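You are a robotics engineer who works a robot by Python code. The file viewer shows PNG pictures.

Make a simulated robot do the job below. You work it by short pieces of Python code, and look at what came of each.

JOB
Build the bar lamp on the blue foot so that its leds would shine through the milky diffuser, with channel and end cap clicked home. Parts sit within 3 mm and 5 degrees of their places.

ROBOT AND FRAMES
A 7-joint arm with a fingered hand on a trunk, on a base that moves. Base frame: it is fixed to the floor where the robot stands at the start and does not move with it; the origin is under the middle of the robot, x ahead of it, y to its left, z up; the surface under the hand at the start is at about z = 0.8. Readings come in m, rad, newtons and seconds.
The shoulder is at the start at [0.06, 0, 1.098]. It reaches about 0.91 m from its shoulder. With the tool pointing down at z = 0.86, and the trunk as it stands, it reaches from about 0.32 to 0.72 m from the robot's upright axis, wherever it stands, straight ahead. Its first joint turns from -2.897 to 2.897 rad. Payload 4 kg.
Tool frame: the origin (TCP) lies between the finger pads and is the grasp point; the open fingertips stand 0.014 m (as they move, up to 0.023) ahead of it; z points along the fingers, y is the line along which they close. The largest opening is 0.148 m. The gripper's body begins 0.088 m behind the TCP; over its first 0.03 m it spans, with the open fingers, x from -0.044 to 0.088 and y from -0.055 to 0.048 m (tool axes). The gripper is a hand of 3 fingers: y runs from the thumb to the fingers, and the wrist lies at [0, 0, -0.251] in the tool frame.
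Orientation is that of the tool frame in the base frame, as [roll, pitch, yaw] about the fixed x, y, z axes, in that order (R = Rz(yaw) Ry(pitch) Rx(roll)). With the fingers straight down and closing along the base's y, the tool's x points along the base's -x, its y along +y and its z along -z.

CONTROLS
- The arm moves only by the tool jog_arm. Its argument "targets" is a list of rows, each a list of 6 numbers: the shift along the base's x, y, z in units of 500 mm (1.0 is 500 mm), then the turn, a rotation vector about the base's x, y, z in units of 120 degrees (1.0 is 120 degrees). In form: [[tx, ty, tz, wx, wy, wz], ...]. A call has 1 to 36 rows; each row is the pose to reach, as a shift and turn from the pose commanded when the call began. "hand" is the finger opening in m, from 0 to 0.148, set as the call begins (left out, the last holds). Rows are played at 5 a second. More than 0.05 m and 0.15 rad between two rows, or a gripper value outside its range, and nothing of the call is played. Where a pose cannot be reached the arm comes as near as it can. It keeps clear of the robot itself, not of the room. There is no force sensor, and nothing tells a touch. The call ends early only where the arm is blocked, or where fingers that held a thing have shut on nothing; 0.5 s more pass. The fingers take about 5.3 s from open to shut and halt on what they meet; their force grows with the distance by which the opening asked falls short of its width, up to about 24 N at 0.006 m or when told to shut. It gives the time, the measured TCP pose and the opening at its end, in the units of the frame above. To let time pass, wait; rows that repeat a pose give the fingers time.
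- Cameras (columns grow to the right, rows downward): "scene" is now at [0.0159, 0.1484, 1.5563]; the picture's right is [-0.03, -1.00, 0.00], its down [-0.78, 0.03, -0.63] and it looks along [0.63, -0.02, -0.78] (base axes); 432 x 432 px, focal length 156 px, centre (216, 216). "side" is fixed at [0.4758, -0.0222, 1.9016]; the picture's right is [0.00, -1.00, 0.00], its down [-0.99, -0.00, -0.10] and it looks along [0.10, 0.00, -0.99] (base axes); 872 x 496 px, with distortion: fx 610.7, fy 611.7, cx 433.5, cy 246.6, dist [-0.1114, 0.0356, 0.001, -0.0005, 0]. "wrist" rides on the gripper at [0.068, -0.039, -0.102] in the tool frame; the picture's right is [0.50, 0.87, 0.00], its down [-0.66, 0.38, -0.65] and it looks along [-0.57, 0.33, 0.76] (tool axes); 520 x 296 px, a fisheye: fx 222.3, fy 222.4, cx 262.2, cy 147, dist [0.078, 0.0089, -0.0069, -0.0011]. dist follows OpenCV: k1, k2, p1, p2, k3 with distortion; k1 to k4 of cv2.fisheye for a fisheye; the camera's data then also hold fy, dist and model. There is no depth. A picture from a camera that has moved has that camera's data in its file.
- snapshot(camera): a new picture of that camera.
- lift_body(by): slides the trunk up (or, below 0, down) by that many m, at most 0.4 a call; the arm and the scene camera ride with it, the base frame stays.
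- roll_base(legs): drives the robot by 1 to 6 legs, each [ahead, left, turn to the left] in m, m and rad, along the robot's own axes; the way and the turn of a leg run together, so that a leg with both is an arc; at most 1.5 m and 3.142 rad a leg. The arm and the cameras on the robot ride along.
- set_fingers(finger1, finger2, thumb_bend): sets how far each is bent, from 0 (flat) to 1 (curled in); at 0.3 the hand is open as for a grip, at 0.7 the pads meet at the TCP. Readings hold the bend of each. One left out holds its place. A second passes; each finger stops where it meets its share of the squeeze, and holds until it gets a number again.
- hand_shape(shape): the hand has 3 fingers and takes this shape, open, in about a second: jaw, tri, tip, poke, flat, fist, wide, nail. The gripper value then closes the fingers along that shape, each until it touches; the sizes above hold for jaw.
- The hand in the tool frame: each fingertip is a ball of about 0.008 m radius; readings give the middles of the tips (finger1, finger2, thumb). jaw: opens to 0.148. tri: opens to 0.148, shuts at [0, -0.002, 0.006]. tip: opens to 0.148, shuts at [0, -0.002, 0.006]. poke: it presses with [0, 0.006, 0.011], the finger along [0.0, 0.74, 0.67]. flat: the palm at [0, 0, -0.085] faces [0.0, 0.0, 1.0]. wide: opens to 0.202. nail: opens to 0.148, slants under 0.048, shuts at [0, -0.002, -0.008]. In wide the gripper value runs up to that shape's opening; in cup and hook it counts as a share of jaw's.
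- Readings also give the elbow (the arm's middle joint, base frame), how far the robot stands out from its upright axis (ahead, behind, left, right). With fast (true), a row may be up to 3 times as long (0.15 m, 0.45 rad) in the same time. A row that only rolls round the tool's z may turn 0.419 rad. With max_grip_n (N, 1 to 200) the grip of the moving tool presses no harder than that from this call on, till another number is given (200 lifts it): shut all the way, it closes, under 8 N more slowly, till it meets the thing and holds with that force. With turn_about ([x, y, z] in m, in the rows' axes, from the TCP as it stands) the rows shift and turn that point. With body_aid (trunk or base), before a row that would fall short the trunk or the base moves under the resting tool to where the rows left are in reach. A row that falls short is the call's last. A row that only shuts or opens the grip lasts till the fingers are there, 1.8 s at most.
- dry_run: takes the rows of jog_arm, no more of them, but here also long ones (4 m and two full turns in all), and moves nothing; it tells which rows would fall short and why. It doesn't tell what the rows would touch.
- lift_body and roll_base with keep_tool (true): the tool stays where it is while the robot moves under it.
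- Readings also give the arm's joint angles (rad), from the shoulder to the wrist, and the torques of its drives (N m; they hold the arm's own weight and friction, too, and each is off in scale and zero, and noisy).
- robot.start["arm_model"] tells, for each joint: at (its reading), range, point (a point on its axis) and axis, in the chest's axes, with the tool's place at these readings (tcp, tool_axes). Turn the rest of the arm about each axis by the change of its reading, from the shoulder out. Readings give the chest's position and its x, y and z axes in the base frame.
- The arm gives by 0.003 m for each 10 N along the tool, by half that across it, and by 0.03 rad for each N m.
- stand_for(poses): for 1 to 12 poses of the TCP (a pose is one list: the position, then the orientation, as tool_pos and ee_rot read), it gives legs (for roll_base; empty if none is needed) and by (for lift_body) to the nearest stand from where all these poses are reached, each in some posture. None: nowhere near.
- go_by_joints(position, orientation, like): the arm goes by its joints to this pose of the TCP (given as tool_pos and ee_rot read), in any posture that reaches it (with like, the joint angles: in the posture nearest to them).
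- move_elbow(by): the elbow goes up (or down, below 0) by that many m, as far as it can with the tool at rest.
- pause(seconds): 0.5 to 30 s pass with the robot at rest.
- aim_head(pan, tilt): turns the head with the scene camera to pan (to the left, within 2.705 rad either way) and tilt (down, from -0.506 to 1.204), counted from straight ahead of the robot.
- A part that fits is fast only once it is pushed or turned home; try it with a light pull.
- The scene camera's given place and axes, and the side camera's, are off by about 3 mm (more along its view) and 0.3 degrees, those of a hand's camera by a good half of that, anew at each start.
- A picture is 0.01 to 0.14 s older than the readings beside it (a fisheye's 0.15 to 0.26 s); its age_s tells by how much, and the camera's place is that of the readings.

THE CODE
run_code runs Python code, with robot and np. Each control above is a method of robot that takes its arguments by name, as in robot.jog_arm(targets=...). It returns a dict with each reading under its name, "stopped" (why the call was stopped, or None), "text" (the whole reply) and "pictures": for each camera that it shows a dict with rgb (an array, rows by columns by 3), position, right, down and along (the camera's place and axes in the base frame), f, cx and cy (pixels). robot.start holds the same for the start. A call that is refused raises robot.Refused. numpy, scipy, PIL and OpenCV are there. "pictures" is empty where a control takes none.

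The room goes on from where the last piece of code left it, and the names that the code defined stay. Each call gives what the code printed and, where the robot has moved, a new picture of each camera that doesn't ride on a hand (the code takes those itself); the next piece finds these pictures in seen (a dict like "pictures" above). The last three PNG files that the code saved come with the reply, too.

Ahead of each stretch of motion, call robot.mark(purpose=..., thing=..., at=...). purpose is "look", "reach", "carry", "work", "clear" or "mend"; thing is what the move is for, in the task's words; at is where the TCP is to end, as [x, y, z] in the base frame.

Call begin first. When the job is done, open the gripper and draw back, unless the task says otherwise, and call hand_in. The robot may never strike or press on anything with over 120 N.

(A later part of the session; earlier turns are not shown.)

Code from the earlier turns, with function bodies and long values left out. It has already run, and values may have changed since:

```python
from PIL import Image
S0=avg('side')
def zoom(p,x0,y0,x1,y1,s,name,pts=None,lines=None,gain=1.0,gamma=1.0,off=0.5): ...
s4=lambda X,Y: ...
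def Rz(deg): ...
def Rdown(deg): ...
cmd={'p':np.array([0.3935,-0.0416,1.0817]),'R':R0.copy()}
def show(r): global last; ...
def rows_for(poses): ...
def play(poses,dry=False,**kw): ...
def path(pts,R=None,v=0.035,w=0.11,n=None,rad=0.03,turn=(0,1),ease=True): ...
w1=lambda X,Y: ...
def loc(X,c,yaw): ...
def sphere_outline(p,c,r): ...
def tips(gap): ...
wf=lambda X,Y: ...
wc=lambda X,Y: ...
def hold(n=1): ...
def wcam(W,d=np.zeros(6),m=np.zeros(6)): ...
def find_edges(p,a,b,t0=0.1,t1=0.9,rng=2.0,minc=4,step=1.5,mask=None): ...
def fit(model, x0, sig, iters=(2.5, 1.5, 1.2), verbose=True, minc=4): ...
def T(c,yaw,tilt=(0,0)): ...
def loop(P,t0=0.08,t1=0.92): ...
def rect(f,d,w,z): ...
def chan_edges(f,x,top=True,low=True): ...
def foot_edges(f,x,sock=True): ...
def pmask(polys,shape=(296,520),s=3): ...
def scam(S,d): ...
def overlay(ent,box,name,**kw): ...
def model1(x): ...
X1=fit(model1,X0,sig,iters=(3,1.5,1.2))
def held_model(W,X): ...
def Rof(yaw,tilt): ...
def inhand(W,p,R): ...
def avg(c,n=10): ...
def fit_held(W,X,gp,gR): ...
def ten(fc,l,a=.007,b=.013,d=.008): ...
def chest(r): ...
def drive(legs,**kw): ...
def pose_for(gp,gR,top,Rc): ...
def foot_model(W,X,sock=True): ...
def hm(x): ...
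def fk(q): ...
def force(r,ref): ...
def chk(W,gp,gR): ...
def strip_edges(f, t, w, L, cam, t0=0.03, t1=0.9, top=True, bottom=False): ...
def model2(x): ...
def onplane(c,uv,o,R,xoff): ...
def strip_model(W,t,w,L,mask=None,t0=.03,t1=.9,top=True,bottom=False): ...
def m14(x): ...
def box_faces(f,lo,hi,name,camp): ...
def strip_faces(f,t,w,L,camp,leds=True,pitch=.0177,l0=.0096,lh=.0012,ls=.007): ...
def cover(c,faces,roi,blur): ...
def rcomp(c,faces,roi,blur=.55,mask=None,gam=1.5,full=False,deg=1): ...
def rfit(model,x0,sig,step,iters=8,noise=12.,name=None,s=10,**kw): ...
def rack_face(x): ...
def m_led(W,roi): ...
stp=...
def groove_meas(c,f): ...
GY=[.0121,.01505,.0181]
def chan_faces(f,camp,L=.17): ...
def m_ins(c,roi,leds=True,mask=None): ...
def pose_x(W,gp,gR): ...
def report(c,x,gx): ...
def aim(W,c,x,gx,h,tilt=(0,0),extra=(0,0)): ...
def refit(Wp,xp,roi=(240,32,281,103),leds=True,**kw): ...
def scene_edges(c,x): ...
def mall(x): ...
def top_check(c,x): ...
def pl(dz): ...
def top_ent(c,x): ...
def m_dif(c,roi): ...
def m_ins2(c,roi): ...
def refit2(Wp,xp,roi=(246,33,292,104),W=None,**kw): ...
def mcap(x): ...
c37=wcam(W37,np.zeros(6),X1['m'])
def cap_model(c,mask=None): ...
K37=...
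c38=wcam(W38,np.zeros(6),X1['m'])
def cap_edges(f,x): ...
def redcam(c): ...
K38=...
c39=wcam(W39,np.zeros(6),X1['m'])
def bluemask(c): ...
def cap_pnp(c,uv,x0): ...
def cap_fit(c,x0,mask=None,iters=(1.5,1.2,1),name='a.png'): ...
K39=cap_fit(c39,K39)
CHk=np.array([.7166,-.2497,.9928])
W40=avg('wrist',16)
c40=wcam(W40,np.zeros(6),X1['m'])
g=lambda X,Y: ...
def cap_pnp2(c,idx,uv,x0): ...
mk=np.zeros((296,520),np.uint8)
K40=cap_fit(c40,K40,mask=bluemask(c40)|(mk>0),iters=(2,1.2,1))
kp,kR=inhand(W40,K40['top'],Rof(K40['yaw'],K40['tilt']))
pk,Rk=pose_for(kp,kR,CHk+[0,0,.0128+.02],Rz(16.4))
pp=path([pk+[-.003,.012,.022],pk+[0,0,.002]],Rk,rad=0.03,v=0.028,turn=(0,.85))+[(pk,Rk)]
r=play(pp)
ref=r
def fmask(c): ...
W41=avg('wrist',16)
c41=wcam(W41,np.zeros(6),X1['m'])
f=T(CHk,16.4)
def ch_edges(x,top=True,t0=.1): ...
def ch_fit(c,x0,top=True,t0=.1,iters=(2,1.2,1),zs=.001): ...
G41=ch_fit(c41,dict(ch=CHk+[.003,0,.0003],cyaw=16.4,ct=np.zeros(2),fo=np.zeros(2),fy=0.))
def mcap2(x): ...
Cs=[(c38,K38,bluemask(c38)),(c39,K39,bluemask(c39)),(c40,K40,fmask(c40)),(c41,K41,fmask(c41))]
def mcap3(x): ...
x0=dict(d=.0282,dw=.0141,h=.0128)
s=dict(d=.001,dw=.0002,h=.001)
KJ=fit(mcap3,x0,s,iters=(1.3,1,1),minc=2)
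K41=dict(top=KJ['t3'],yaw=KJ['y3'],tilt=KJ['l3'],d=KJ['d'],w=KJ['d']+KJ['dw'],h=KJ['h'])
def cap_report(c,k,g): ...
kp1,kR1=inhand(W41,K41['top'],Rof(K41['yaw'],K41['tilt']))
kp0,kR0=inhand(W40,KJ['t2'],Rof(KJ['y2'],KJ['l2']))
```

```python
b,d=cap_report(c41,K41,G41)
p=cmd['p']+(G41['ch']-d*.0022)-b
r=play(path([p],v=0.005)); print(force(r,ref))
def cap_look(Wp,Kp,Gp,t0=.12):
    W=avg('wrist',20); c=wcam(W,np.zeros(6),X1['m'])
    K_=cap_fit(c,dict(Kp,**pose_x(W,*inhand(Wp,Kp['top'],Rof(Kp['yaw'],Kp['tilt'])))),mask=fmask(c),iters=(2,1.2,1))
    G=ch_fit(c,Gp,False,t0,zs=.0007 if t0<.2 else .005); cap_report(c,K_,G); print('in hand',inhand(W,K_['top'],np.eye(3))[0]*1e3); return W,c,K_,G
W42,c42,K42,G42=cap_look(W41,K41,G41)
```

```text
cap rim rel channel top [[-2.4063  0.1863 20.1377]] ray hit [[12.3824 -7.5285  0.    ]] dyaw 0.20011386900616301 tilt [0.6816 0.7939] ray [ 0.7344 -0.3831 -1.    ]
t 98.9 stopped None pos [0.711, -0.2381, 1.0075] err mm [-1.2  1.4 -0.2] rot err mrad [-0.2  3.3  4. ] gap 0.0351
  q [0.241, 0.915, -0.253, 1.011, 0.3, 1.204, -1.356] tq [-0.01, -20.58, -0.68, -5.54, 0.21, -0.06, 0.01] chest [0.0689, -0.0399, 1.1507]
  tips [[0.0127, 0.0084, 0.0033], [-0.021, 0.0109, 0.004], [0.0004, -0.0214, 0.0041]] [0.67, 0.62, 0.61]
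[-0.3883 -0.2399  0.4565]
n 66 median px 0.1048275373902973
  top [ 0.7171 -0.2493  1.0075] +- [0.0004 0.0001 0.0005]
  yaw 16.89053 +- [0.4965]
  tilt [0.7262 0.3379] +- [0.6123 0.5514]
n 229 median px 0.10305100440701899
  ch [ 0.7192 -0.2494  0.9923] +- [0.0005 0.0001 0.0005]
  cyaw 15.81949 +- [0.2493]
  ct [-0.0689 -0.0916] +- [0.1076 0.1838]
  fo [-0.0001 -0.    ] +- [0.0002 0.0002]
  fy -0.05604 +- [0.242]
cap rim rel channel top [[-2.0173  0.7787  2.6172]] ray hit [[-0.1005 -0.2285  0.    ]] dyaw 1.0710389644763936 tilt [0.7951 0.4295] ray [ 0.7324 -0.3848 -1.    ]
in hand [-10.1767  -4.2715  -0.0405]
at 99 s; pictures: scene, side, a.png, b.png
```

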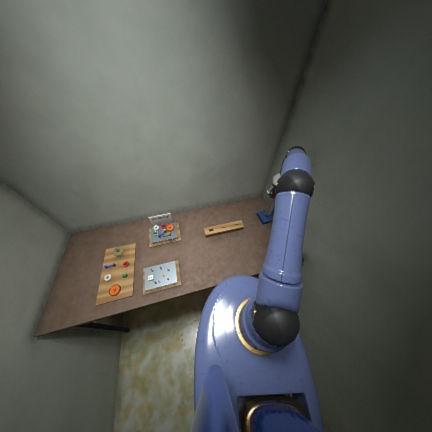

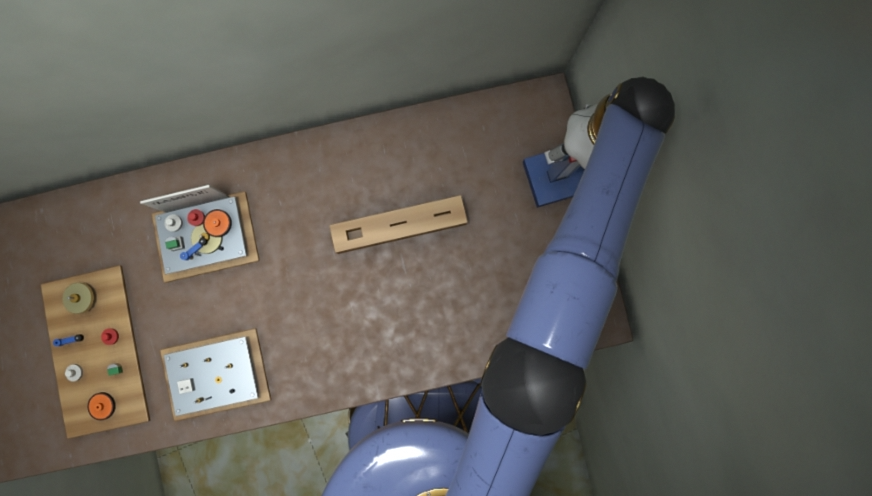

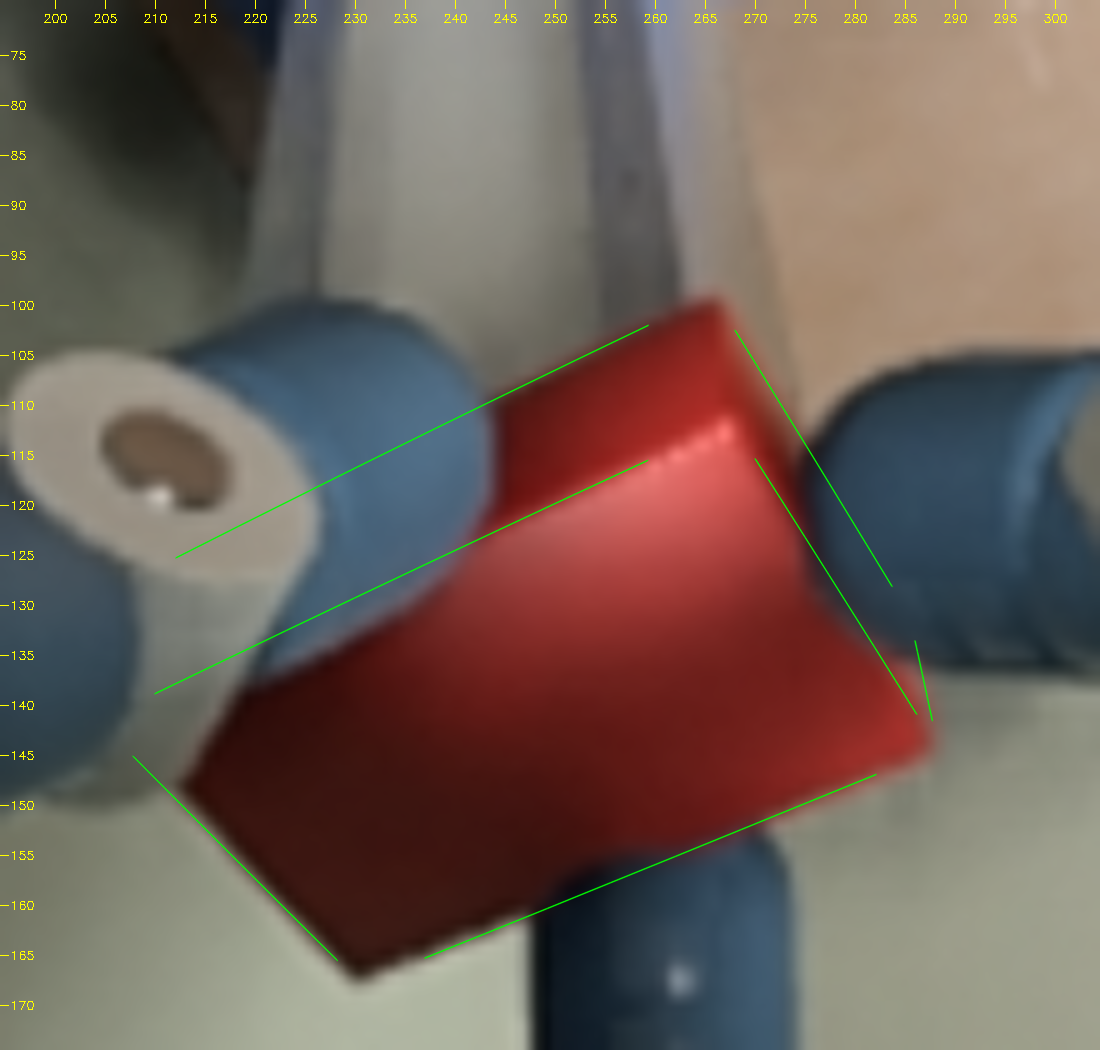

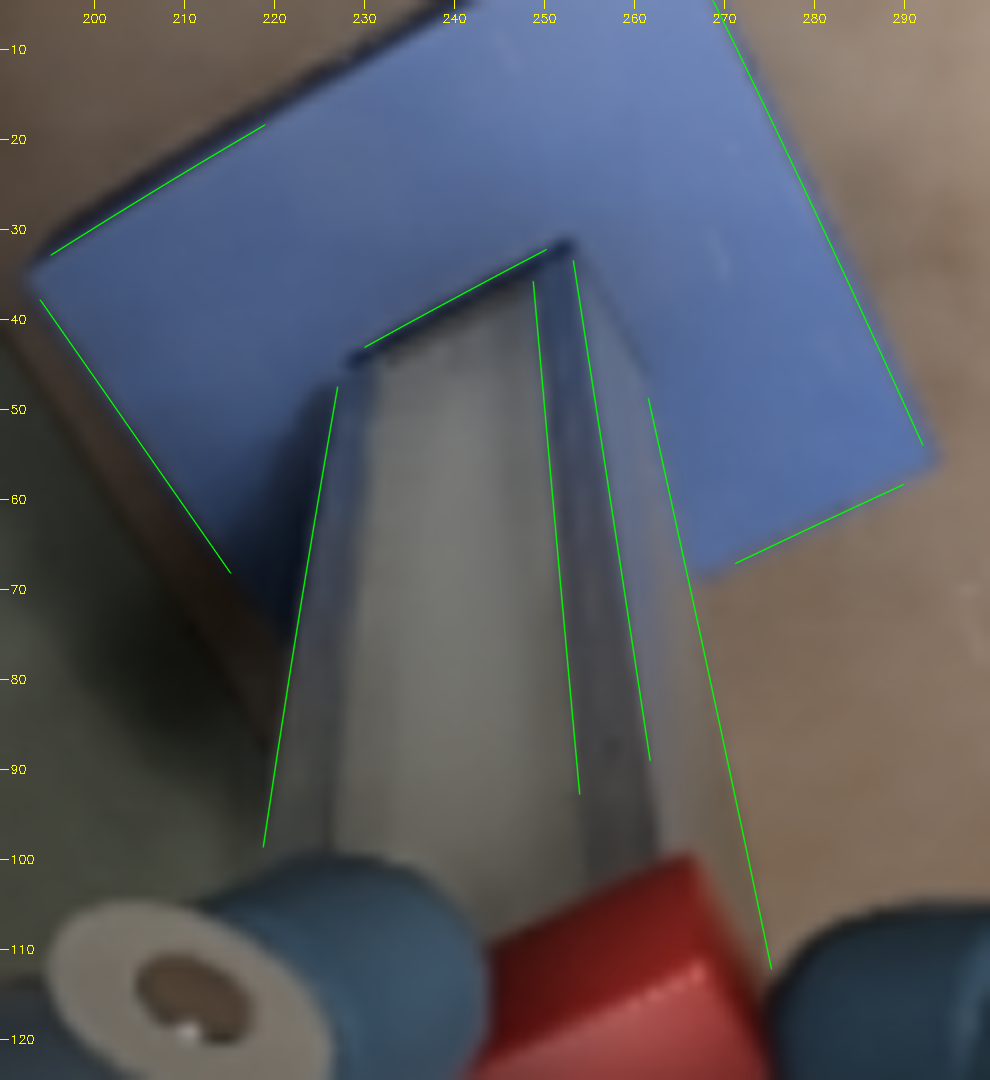

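```python
ref=last
b,d=cap_report(c42,K42,G42); Rq=Rz(-.65); R=Rq@cmd['R']; off=Rq@(cmd['p']-b); g0=G42['ch']
r=play([(g0-d*h+off,R) for h in(.0018,.001,.0003,-.0004,-.001)]+[(g0+d*.0004+[0,0,-.0018]+off,R),(g0+[0,0,-.0035]+off,R)]); print(force(r,ref))
W43,c43,K43,G43=cap_look(W42,K42,G42,t0=.2)
```

```text
cap rim rel channel top [[-2.0173  0.7787  2.6172]] ray hit [[-0.1005 -0.2285  0.    ]] dyaw 1.0710389644763936 tilt [0.7951 0.4295] ray [ 0.7324 -0.3848 -1.    ]
t 100.8 stopped None pos [0.7128, -0.2376, 1.0037] err mm [-1.7  2.   2.1] rot err mrad [-2.6 -2.5  2.4] gap 0.0363
  q [0.239, 0.92, -0.253, 1.012, 0.304, 1.19, -1.346] tq [-0.24, -20.0, -0.51, -6.29, 0.39, -1.15, -0.04] chest [0.0675, -0.0392, 1.1511]
  tips [[0.0146, 0.0087, 0.0038], [-0.0201, 0.0098, 0.003], [0.0004, -0.0233, 0.0041]] [0.67, 0.63, 0.6]
[-4.3719  1.2207  2.1142]
n 69 median px 0.11383085727978312
  top [ 0.7186 -0.2499  1.0013] +- [0.0004 0.0001 0.0005]
  yaw 16.58271 +- [0.4945]
  tilt [0.0188 0.0521] +- [0.6098 0.5673]
n 219 median px 0.10605005541979658
  ch [ 0.7194 -0.2497  0.9908] +- [0.0006 0.0002 0.0006]
  cyaw 15.98163 +- [0.2491]
  ct [-0.0088 -0.0364] +- [0.1178 0.1945]
  fo [-0.0001  0.0001] +- [0.0002 0.0002]
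  fy -0.07303 +- [0.2407]
cap rim rel channel top [[-0.9302  0.0218 -2.0887]] ray hit [[-2.4324  0.8522  0.    ]] dyaw 0.6010782764560219 tilt [0.0276 0.0885] ray [ 0.7192 -0.3976 -1.    ]
in hand [-9.8769 -5.0501  0.0097]
at 101 s; pictures: scene, side, a.png, b.png
```

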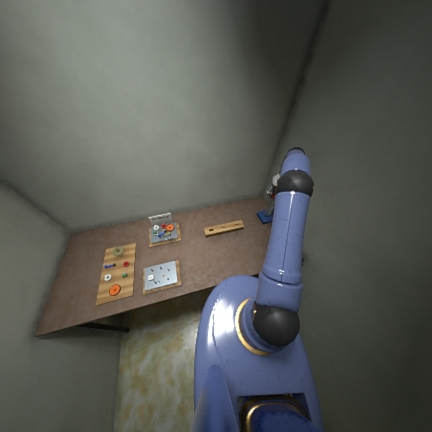

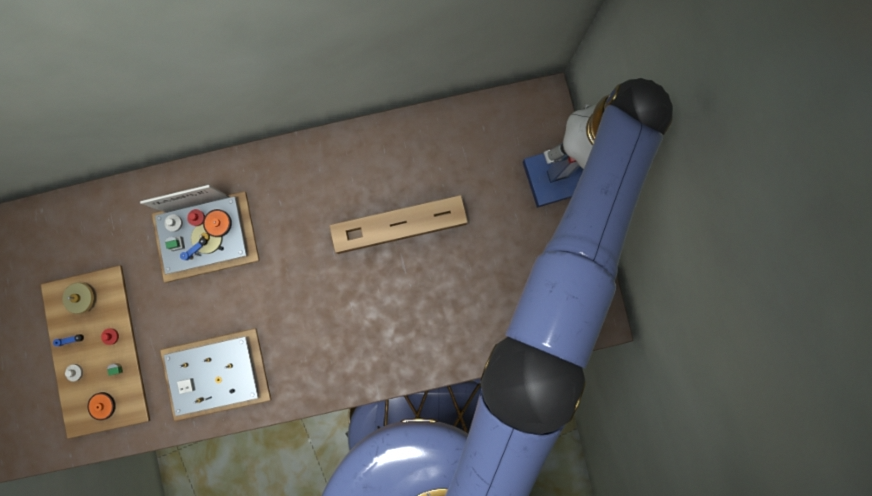

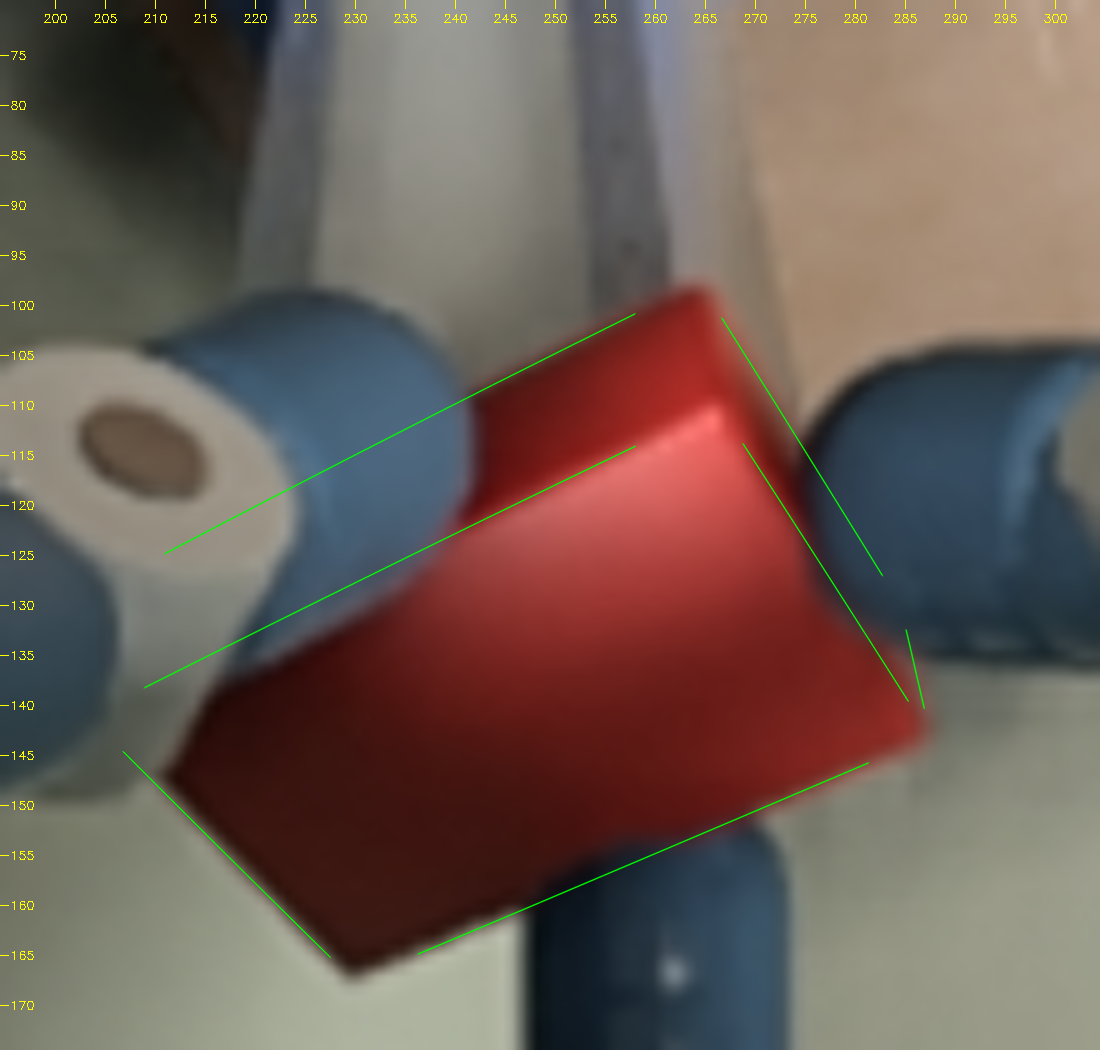

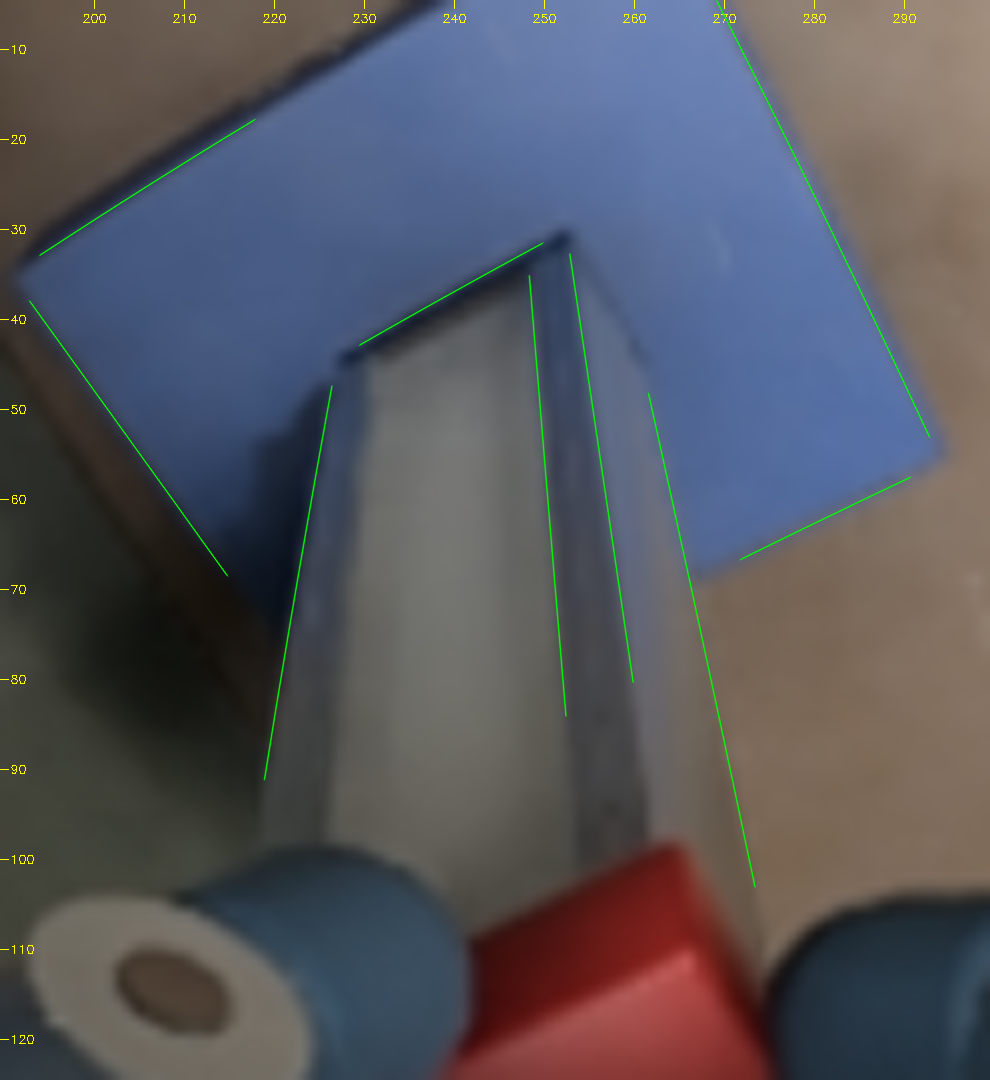

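```python
pe=cmd['p']+[-.0018,.0005,0]
robot.mark(purpose='work',thing='end cap',at=list(pe+[0,0,-.016]))
r=play(path([pe+[0,0,-.001],pe+[0,0,-.008]],v=0.002,rad=.001)); print(force(r,ref))
W44,c44,K44,G44=cap_look(W43,K43,G43,t0=.2)
```

```text
t 102.7 stopped None pos [0.7105, -0.2372, 1.0] err mm [-2.2  1.9  6.4] rot err mrad [-5.3 -4.1  5.4] gap 0.0369
  q [0.237, 0.918, -0.251, 1.028, 0.302, 1.173, -1.347] tq [0.05, -12.9, -0.21, -2.65, 0.1, -0.35, 0.04] chest [0.0679, -0.039, 1.1513]
  tips [[0.014, 0.0095, 0.0026], [-0.0213, 0.0102, 0.003], [0.0, -0.0224, 0.0031]] [0.67, 0.63, 0.6]
[-1.7872  0.5004 12.1002]
n 62 median px 0.16859082271676312
  top [ 0.7172 -0.2492  0.9946] +- [0.0004 0.0001 0.0006]
  yaw 16.66225 +- [0.4933]
  tilt [0.1542 1.0405] +- [0.6328 0.7172]
n 229 median px 0.09967094729585559
  ch [ 0.7183 -0.2494  0.9862] +- [0.0006 0.0002 0.0005]
  cyaw 15.91887 +- [0.2401]
  ct [0.2165 0.0291] +- [0.1163 0.1941]
  fo [-0.0002  0.0001] +- [0.0002 0.0002]
  fy -0.01067 +- [0.236]
cap rim rel channel top [[-1.2668  0.5058 -4.1552]] ray hit [[-4.3043  2.17    0.    ]] dyaw 0.7433822810029884 tilt [-0.0623  1.0114] ray [ 0.731  -0.4005 -1.    ]
in hand [-10.0781  -4.4624  -1.2772]
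at 103 s; pictures: scene, side, a.png, b.png
```

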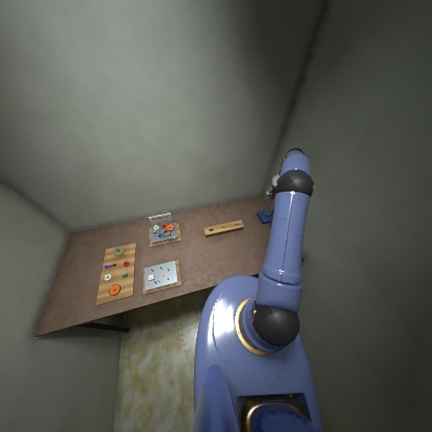

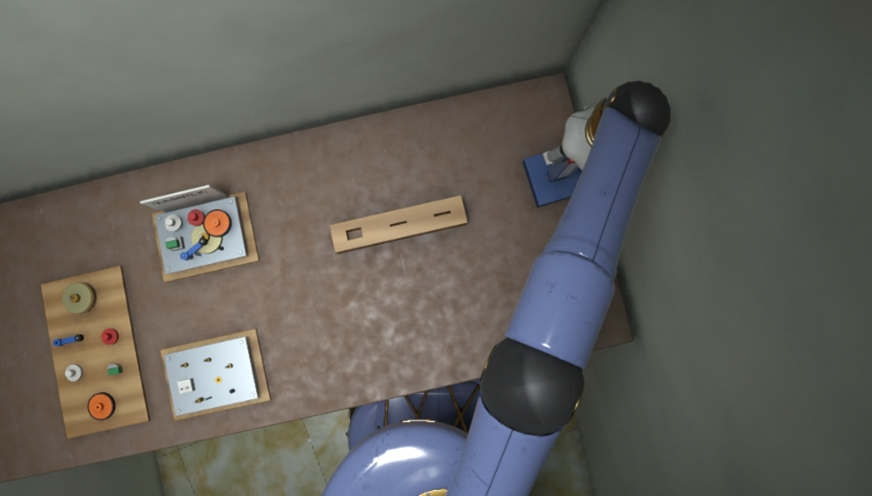

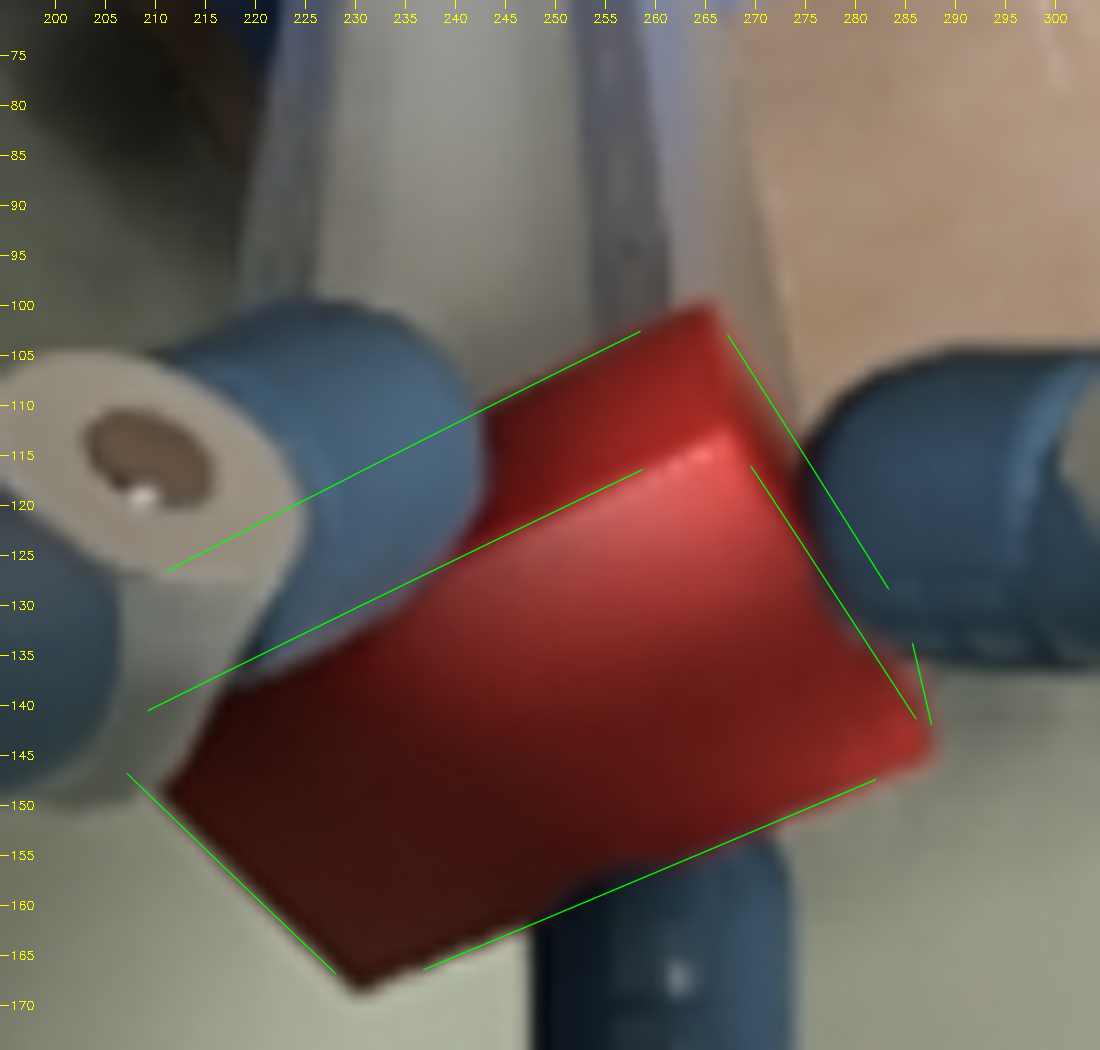

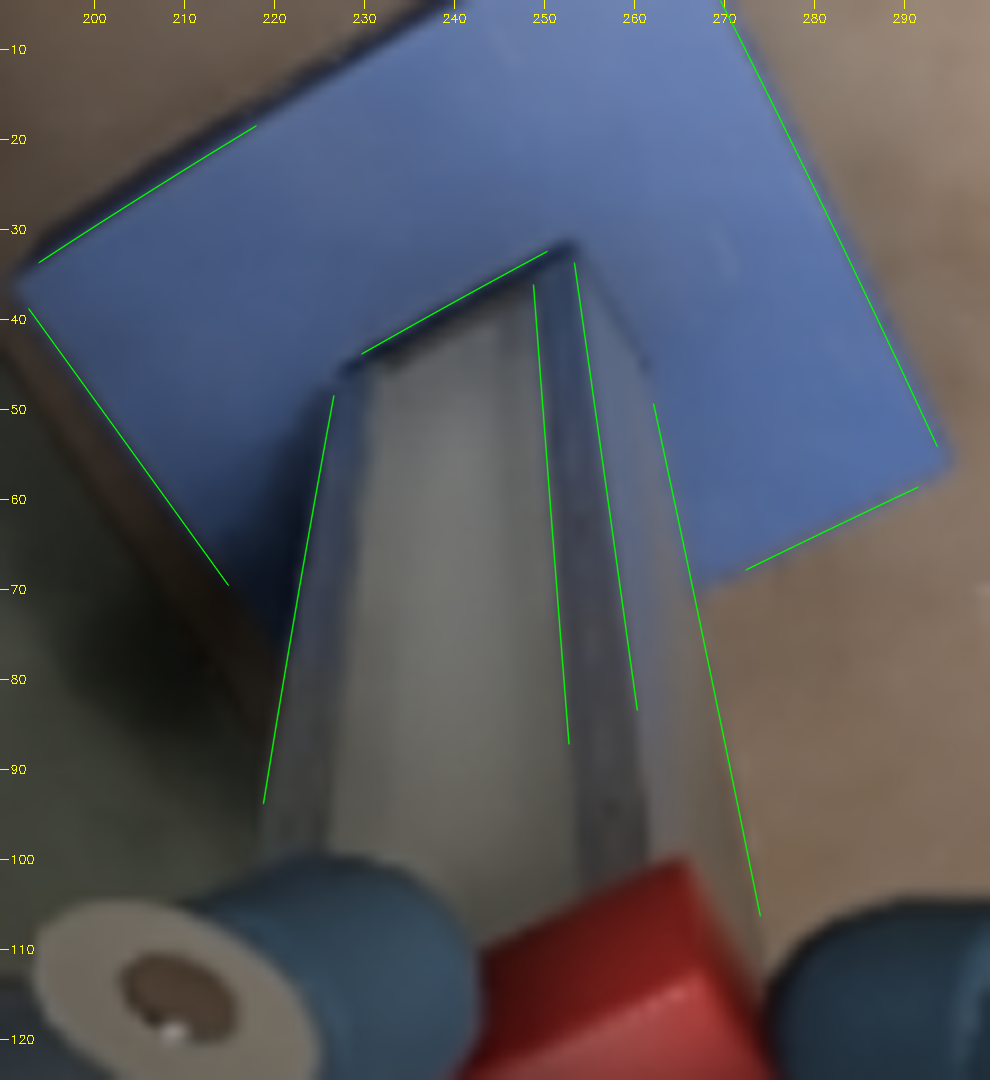

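```python
r=play(path([cmd['p']+[-.0005,.0001,-.007]],v=0.002)); print(force(r,ref))
W45,c45,K45,G45=cap_look(W44,K44,dict(G44,ch=G44['ch']-[0,0,.004]),t0=.2)
```

```text
t 104.0 stopped None pos [0.7105, -0.2372, 0.9973] err mm [-1.7  1.8 10.7] rot err mrad [-10.7 -10.1   0.4] gap 0.0376
  q [0.236, 0.916, -0.251, 1.044, 0.302, 1.154, -1.347] tq [-0.27, -8.25, 0.11, -0.08, 0.01, -0.67, -0.1] chest [0.0667, -0.0387, 1.1514]
  tips [[0.0112, 0.0094, 0.0019], [-0.0193, 0.0134, 0.0026], [-0.0004, -0.0217, 0.0018]] [0.68, 0.63, 0.6]
[-3.4404  0.9754 20.7149]
n 30 median px 0.09780994044809031
  top [ 0.7167 -0.2495  0.9892] +- [0.0006 0.0003 0.0006]
  yaw 17.47181 +- [1.5072]
  tilt [-1.2903 -0.4799] +- [0.9511 2.9887]
n 227 median px 0.10038986484637352
  ch [ 0.7186 -0.2491  0.9816] +- [0.0006 0.0002 0.0005]
  cyaw 16.00894 +- [0.2423]
  ct [0.4331 0.101 ] +- [0.1186 0.1929]
  fo [-0.0003  0.    ] +- [0.0002 0.0002]
  fy -0.04227 +- [0.2381]
cap rim rel channel top [[-1.7966 -0.1516 -4.9596]] ray hit [[-5.4876  1.9018  0.    ]] dyaw 1.462870008747302 tilt [-1.7234 -0.5809] ray [ 0.7442 -0.414  -1.    ]
in hand [-10.3771  -4.5477  -2.9171]
at 104 s; pictures: scene, side, a.png, b.png
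```

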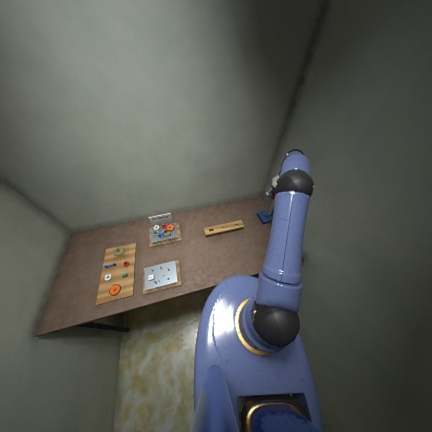

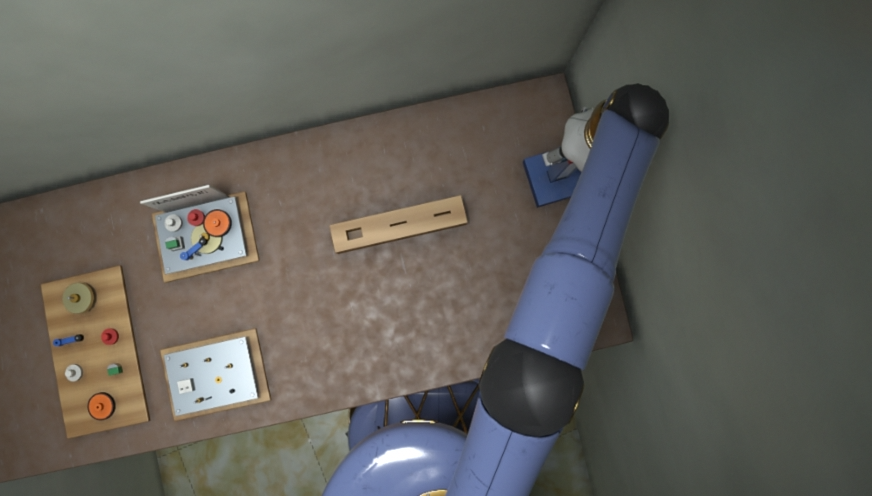

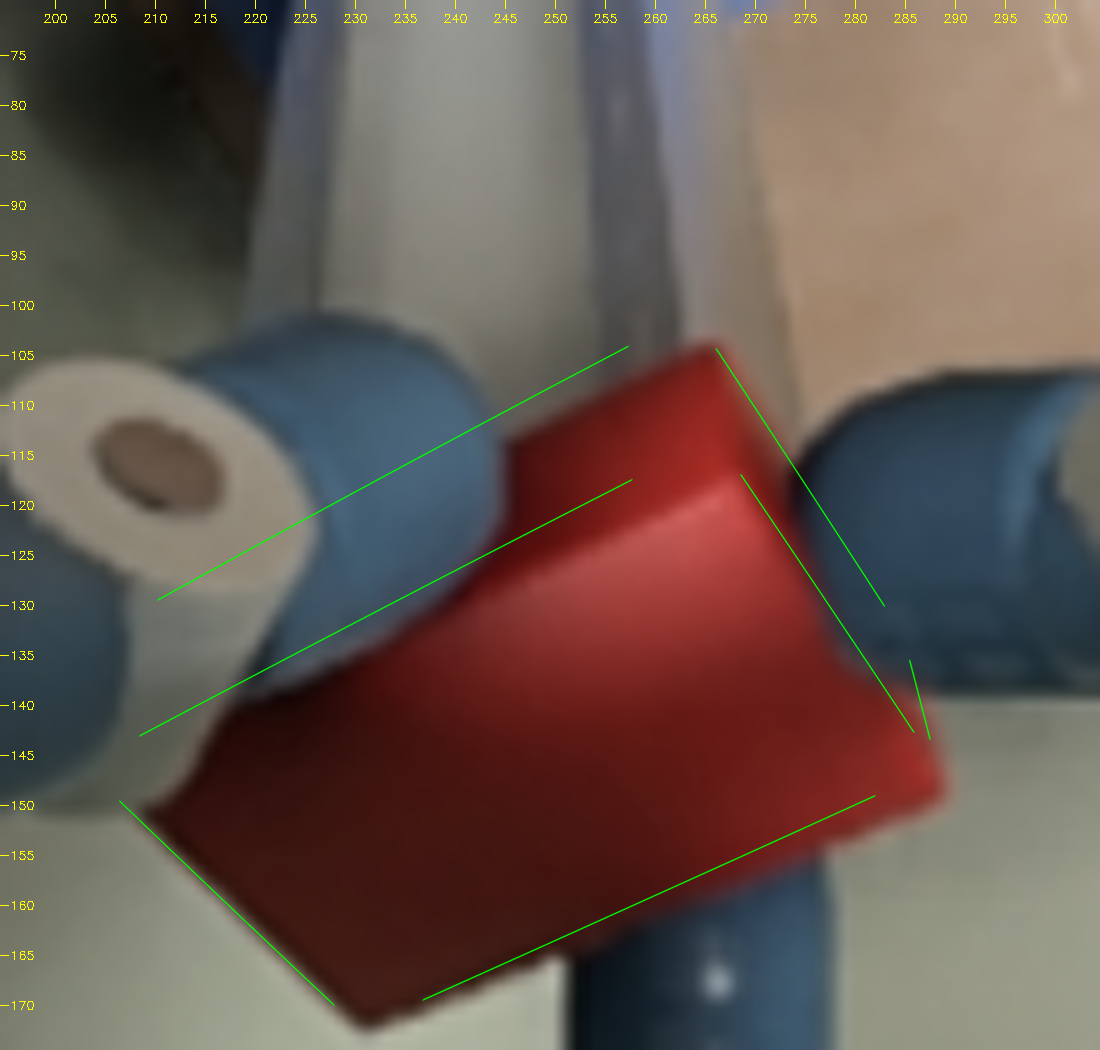

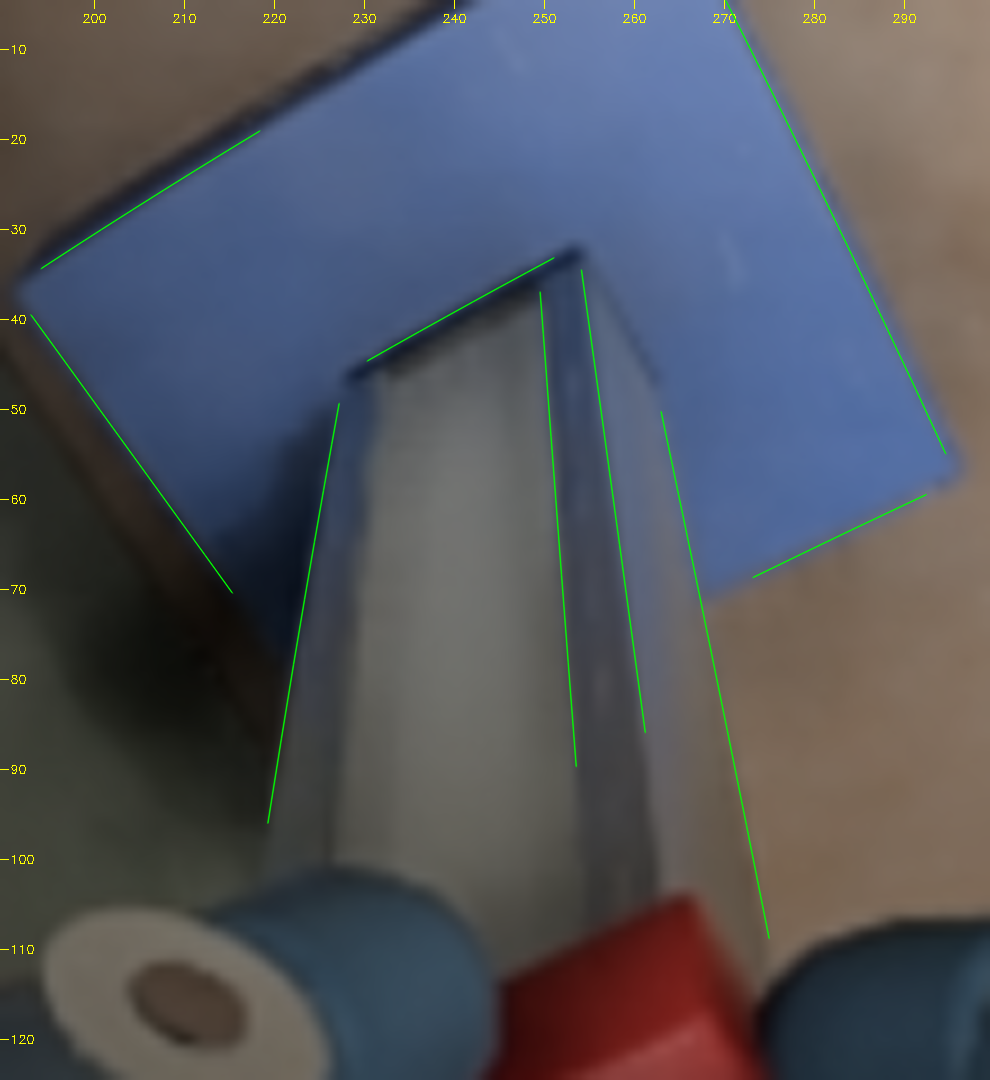

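```python
K45=cap_fit(c45,dict(K44,top=K44['top']+[0,.0002,-.0046]),mask=fmask(c45),iters=(2,1.2,1)); cap_report(c45,K45,G45)
r=play(path([np.r_[cmd['p'][:2],1.003]],v=0.003)); print(force(r,ref))
W46=avg('wrist',20); c46=wcam(W46,np.zeros(6),X1['m'])
G46=ch_fit(c46,dict(G44,ch=np.r_[G44['ch'][:2],.9955],ct=np.zeros(2)),False,.2,zs=.005)
K46=cap_fit(c46,dict(K44,top=G46['ch']+K44['top']-G44['ch']),mask=fmask(c46),iters=(3,2,1.2,1)); cap_report(c46,K46,G46)
```

```text
n 65 median px 0.09812450507146318
  top [ 0.7173 -0.2487  0.9907] +- [0.0005 0.0002 0.0006]
  yaw 16.51828 +- [0.5361]
  tilt [0.4261 1.475 ] +- [0.731  0.4993]
cap rim rel channel top [[-1.4533  0.7947 -3.4757]] ray hit [[-4.0876  2.2228  0.    ]] dyaw 0.5093366464651297 tilt [-0.007   1.3739] ray [ 0.7579 -0.4109 -1.    ]
t 105.8 stopped None pos [0.7111, -0.2376, 1.0017] err mm [-1.1  1.4 -1.3] rot err mrad [-2.1  1.1  0.4] gap 0.0354
  q [0.239, 0.915, -0.248, 1.033, 0.298, 1.178, -1.346] tq [1.25, -25.09, -1.53, -8.29, 0.13, -0.54, -0.1] chest [0.0688, -0.0392, 1.1508]
  tips [[0.0113, 0.0077, 0.0016], [-0.0189, 0.0129, 0.0043], [-0.0003, -0.0213, 0.0025]] [0.68, 0.63, 0.6]
[-0.9686  1.7721 -7.1191]
n 231 median px 0.10356423968378531
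  ch [ 0.7192 -0.2496  0.9957] +- [0.0006 0.0002 0.0006]
  cyaw 16.0454 +- [0.2395]
  ct [ 0.0677 -0.1186] +- [0.1179 0.1961]
  fo [-0.0002  0.0001] +- [0.0002 0.0002]
  fy 0.03664 +- [0.2372]
n 61 median px 0.11847395896375545
  top [ 0.7179 -0.2494  1.004 ] +- [0.0005 0.0002 0.0006]
  yaw 16.91852 +- [0.5433]
  tilt [0.3737 1.5127] +- [0.737  0.6073]
cap rim rel channel top [[-1.5577  0.6265 -4.257 ]] ray hit [[-4.7016  2.3607  0.    ]] dyaw 0.8731211785924557 tilt [0.3061 1.6313] ray [ 0.7385 -0.4074 -1.    ]
at 106 s; pictures: scene, side, b.png, a.png
```

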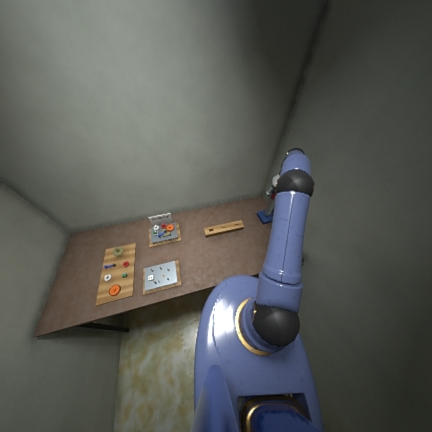

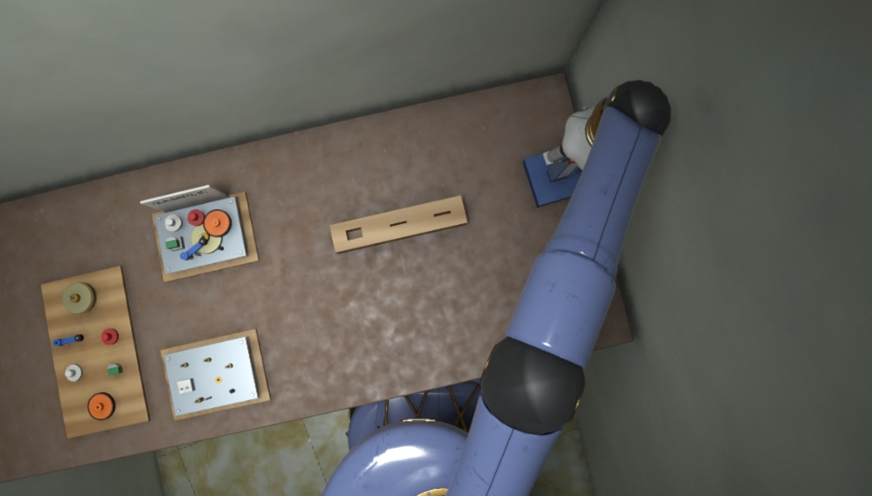

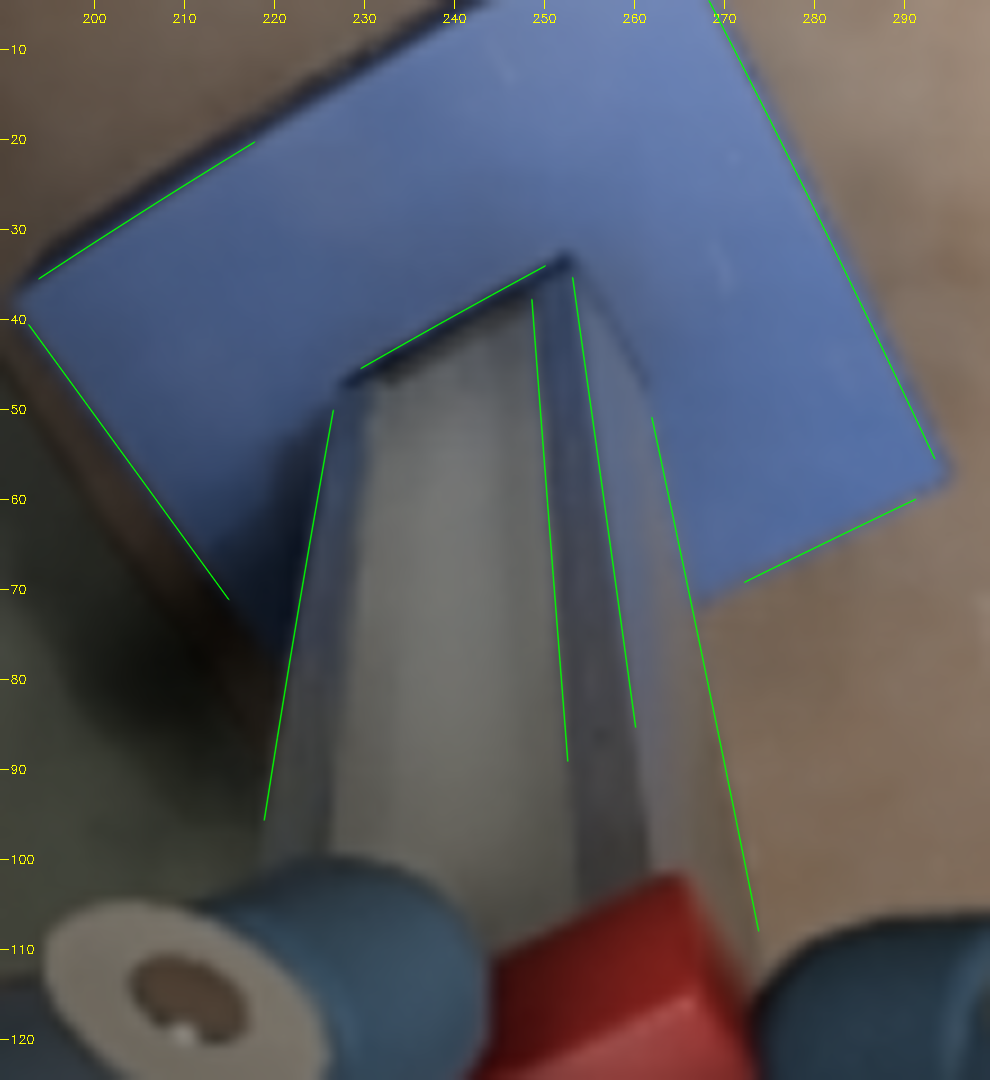

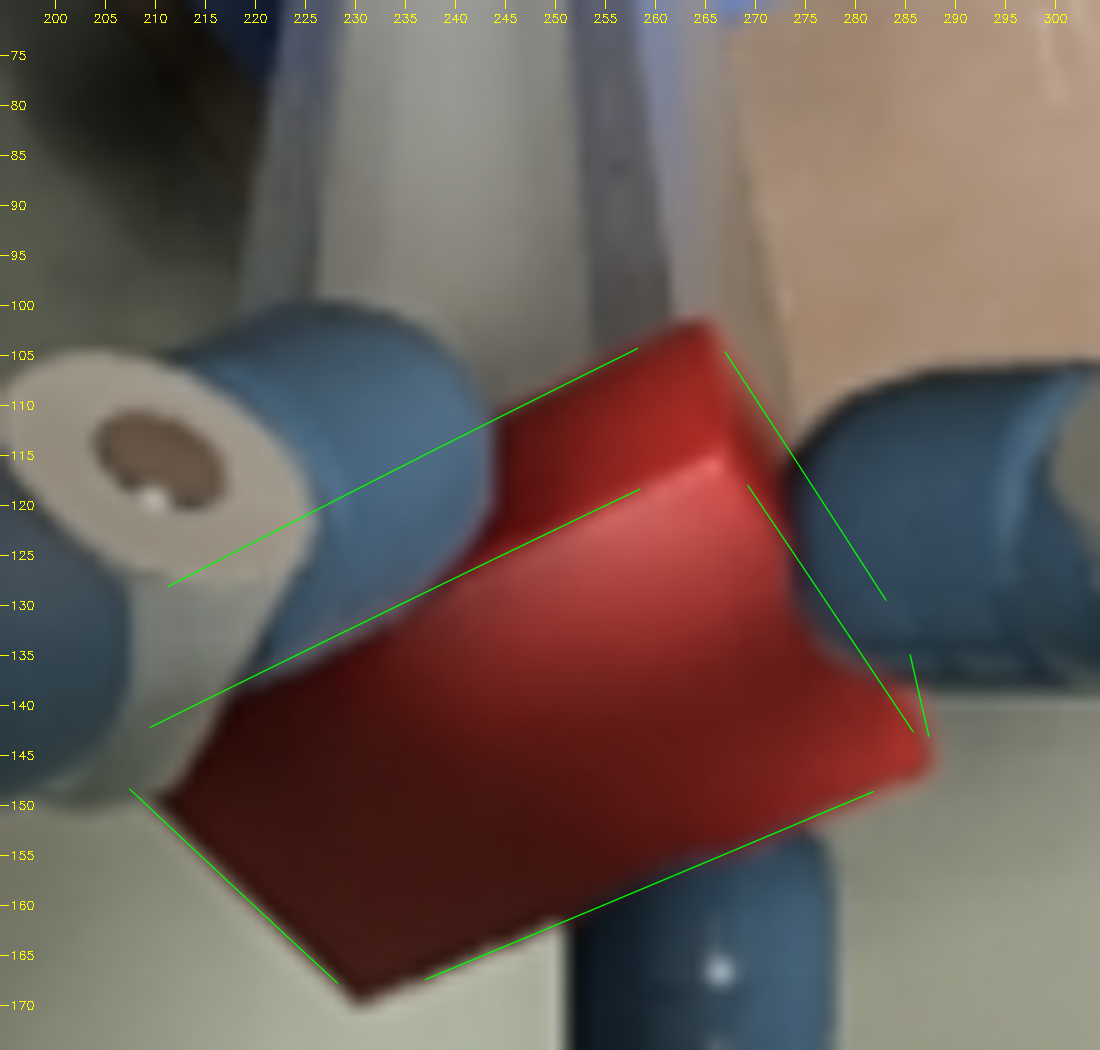

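```python
pn=np.r_[cmd['p'][:2],1.0003]; pend=np.array([0.55,-0.04,1.09])
robot.mark(purpose='clear',thing='end cap',at=list(pend))
r=play([(pn,cmd['R'])]*6,hand=0.056)
assert r['finger_gap']>.05
r=play(path([pn+[0,0,.065],pn+[-.035,.045,.072]],v=0.022,rad=.03))
W47=avg('wrist',16); c47=wcam(W47,np.zeros(6),X1['m'])
r=play(path([pend],Rdown(-55),v=0.03),hand=0.148)
W48=avg('wrist',16); S48=avg('side'); C48=avg('scene')
zoom(W47,130,20,330,220,5,'a.png',gain=1.4)
zoom(W48,0,0,520,296,3,'b.png',gain=1.4)
Image.fromarray(np.clip(np.abs(S48['f32']-S0['f32'])*4,0,255).astype(np.uint8)).save('c.png')
```

```text
t 107.3 stopped None pos [0.7128, -0.2377, 1.0005] err mm [0.6 1.3 0.2] rot err mrad [-1.7 -6.   3.5] gap 0.0557
  q [0.243, 0.916, -0.246, 1.026, 0.3, 1.178, -1.349] tq [0.14, -20.58, -0.89, -5.59, 0.13, 0.05, 0.03] chest [0.0686, -0.0393, 1.151]
  tips [[0.0297, 0.0185, 0.0063], [-0.0305, 0.0182, 0.0059], [-0.0002, -0.0362, 0.0061]] [0.56, 0.55, 0.55]
t 109.1 stopped None pos [0.6763, -0.1918, 1.073] err mm [-0.9  2.2  0.7] rot err mrad [-1.7 -6.   3.5] gap 0.0558
  q [0.133, 0.681, -0.293, 1.237, 0.283, 1.201, -1.306] tq [0.42, -17.52, -0.85, -5.78, 0.1, 0.11, 0.08] chest [0.0685, -0.0392, 1.1508]
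  tips [[0.0308, 0.0182, 0.0064], [-0.0305, 0.0182, 0.0059], [-0.0002, -0.0362, 0.0061]] [0.55, 0.55, 0.55]
t 111.5 stopped None pos [0.5487, -0.0382, 1.0912] err mm [-1.3  1.8  1.2] rot err mrad [-0.4  4.1  3.3] gap 0.1477
  q [-0.279, 0.269, -0.326, 1.824, 0.096, 1.066, -0.698] tq [0.67, -11.41, -0.32, -5.61, 0.12, 0.18, -0.01] chest [0.0686, -0.0392, 1.1508]
  tips [[0.0702, 0.041, 0.006], [-0.0713, 0.0403, 0.0058], [-0.0003, -0.083, 0.006]] [0.3, 0.3, 0.3]
at 112 s; pictures: scene, side, a.png, b.png, c.png
```

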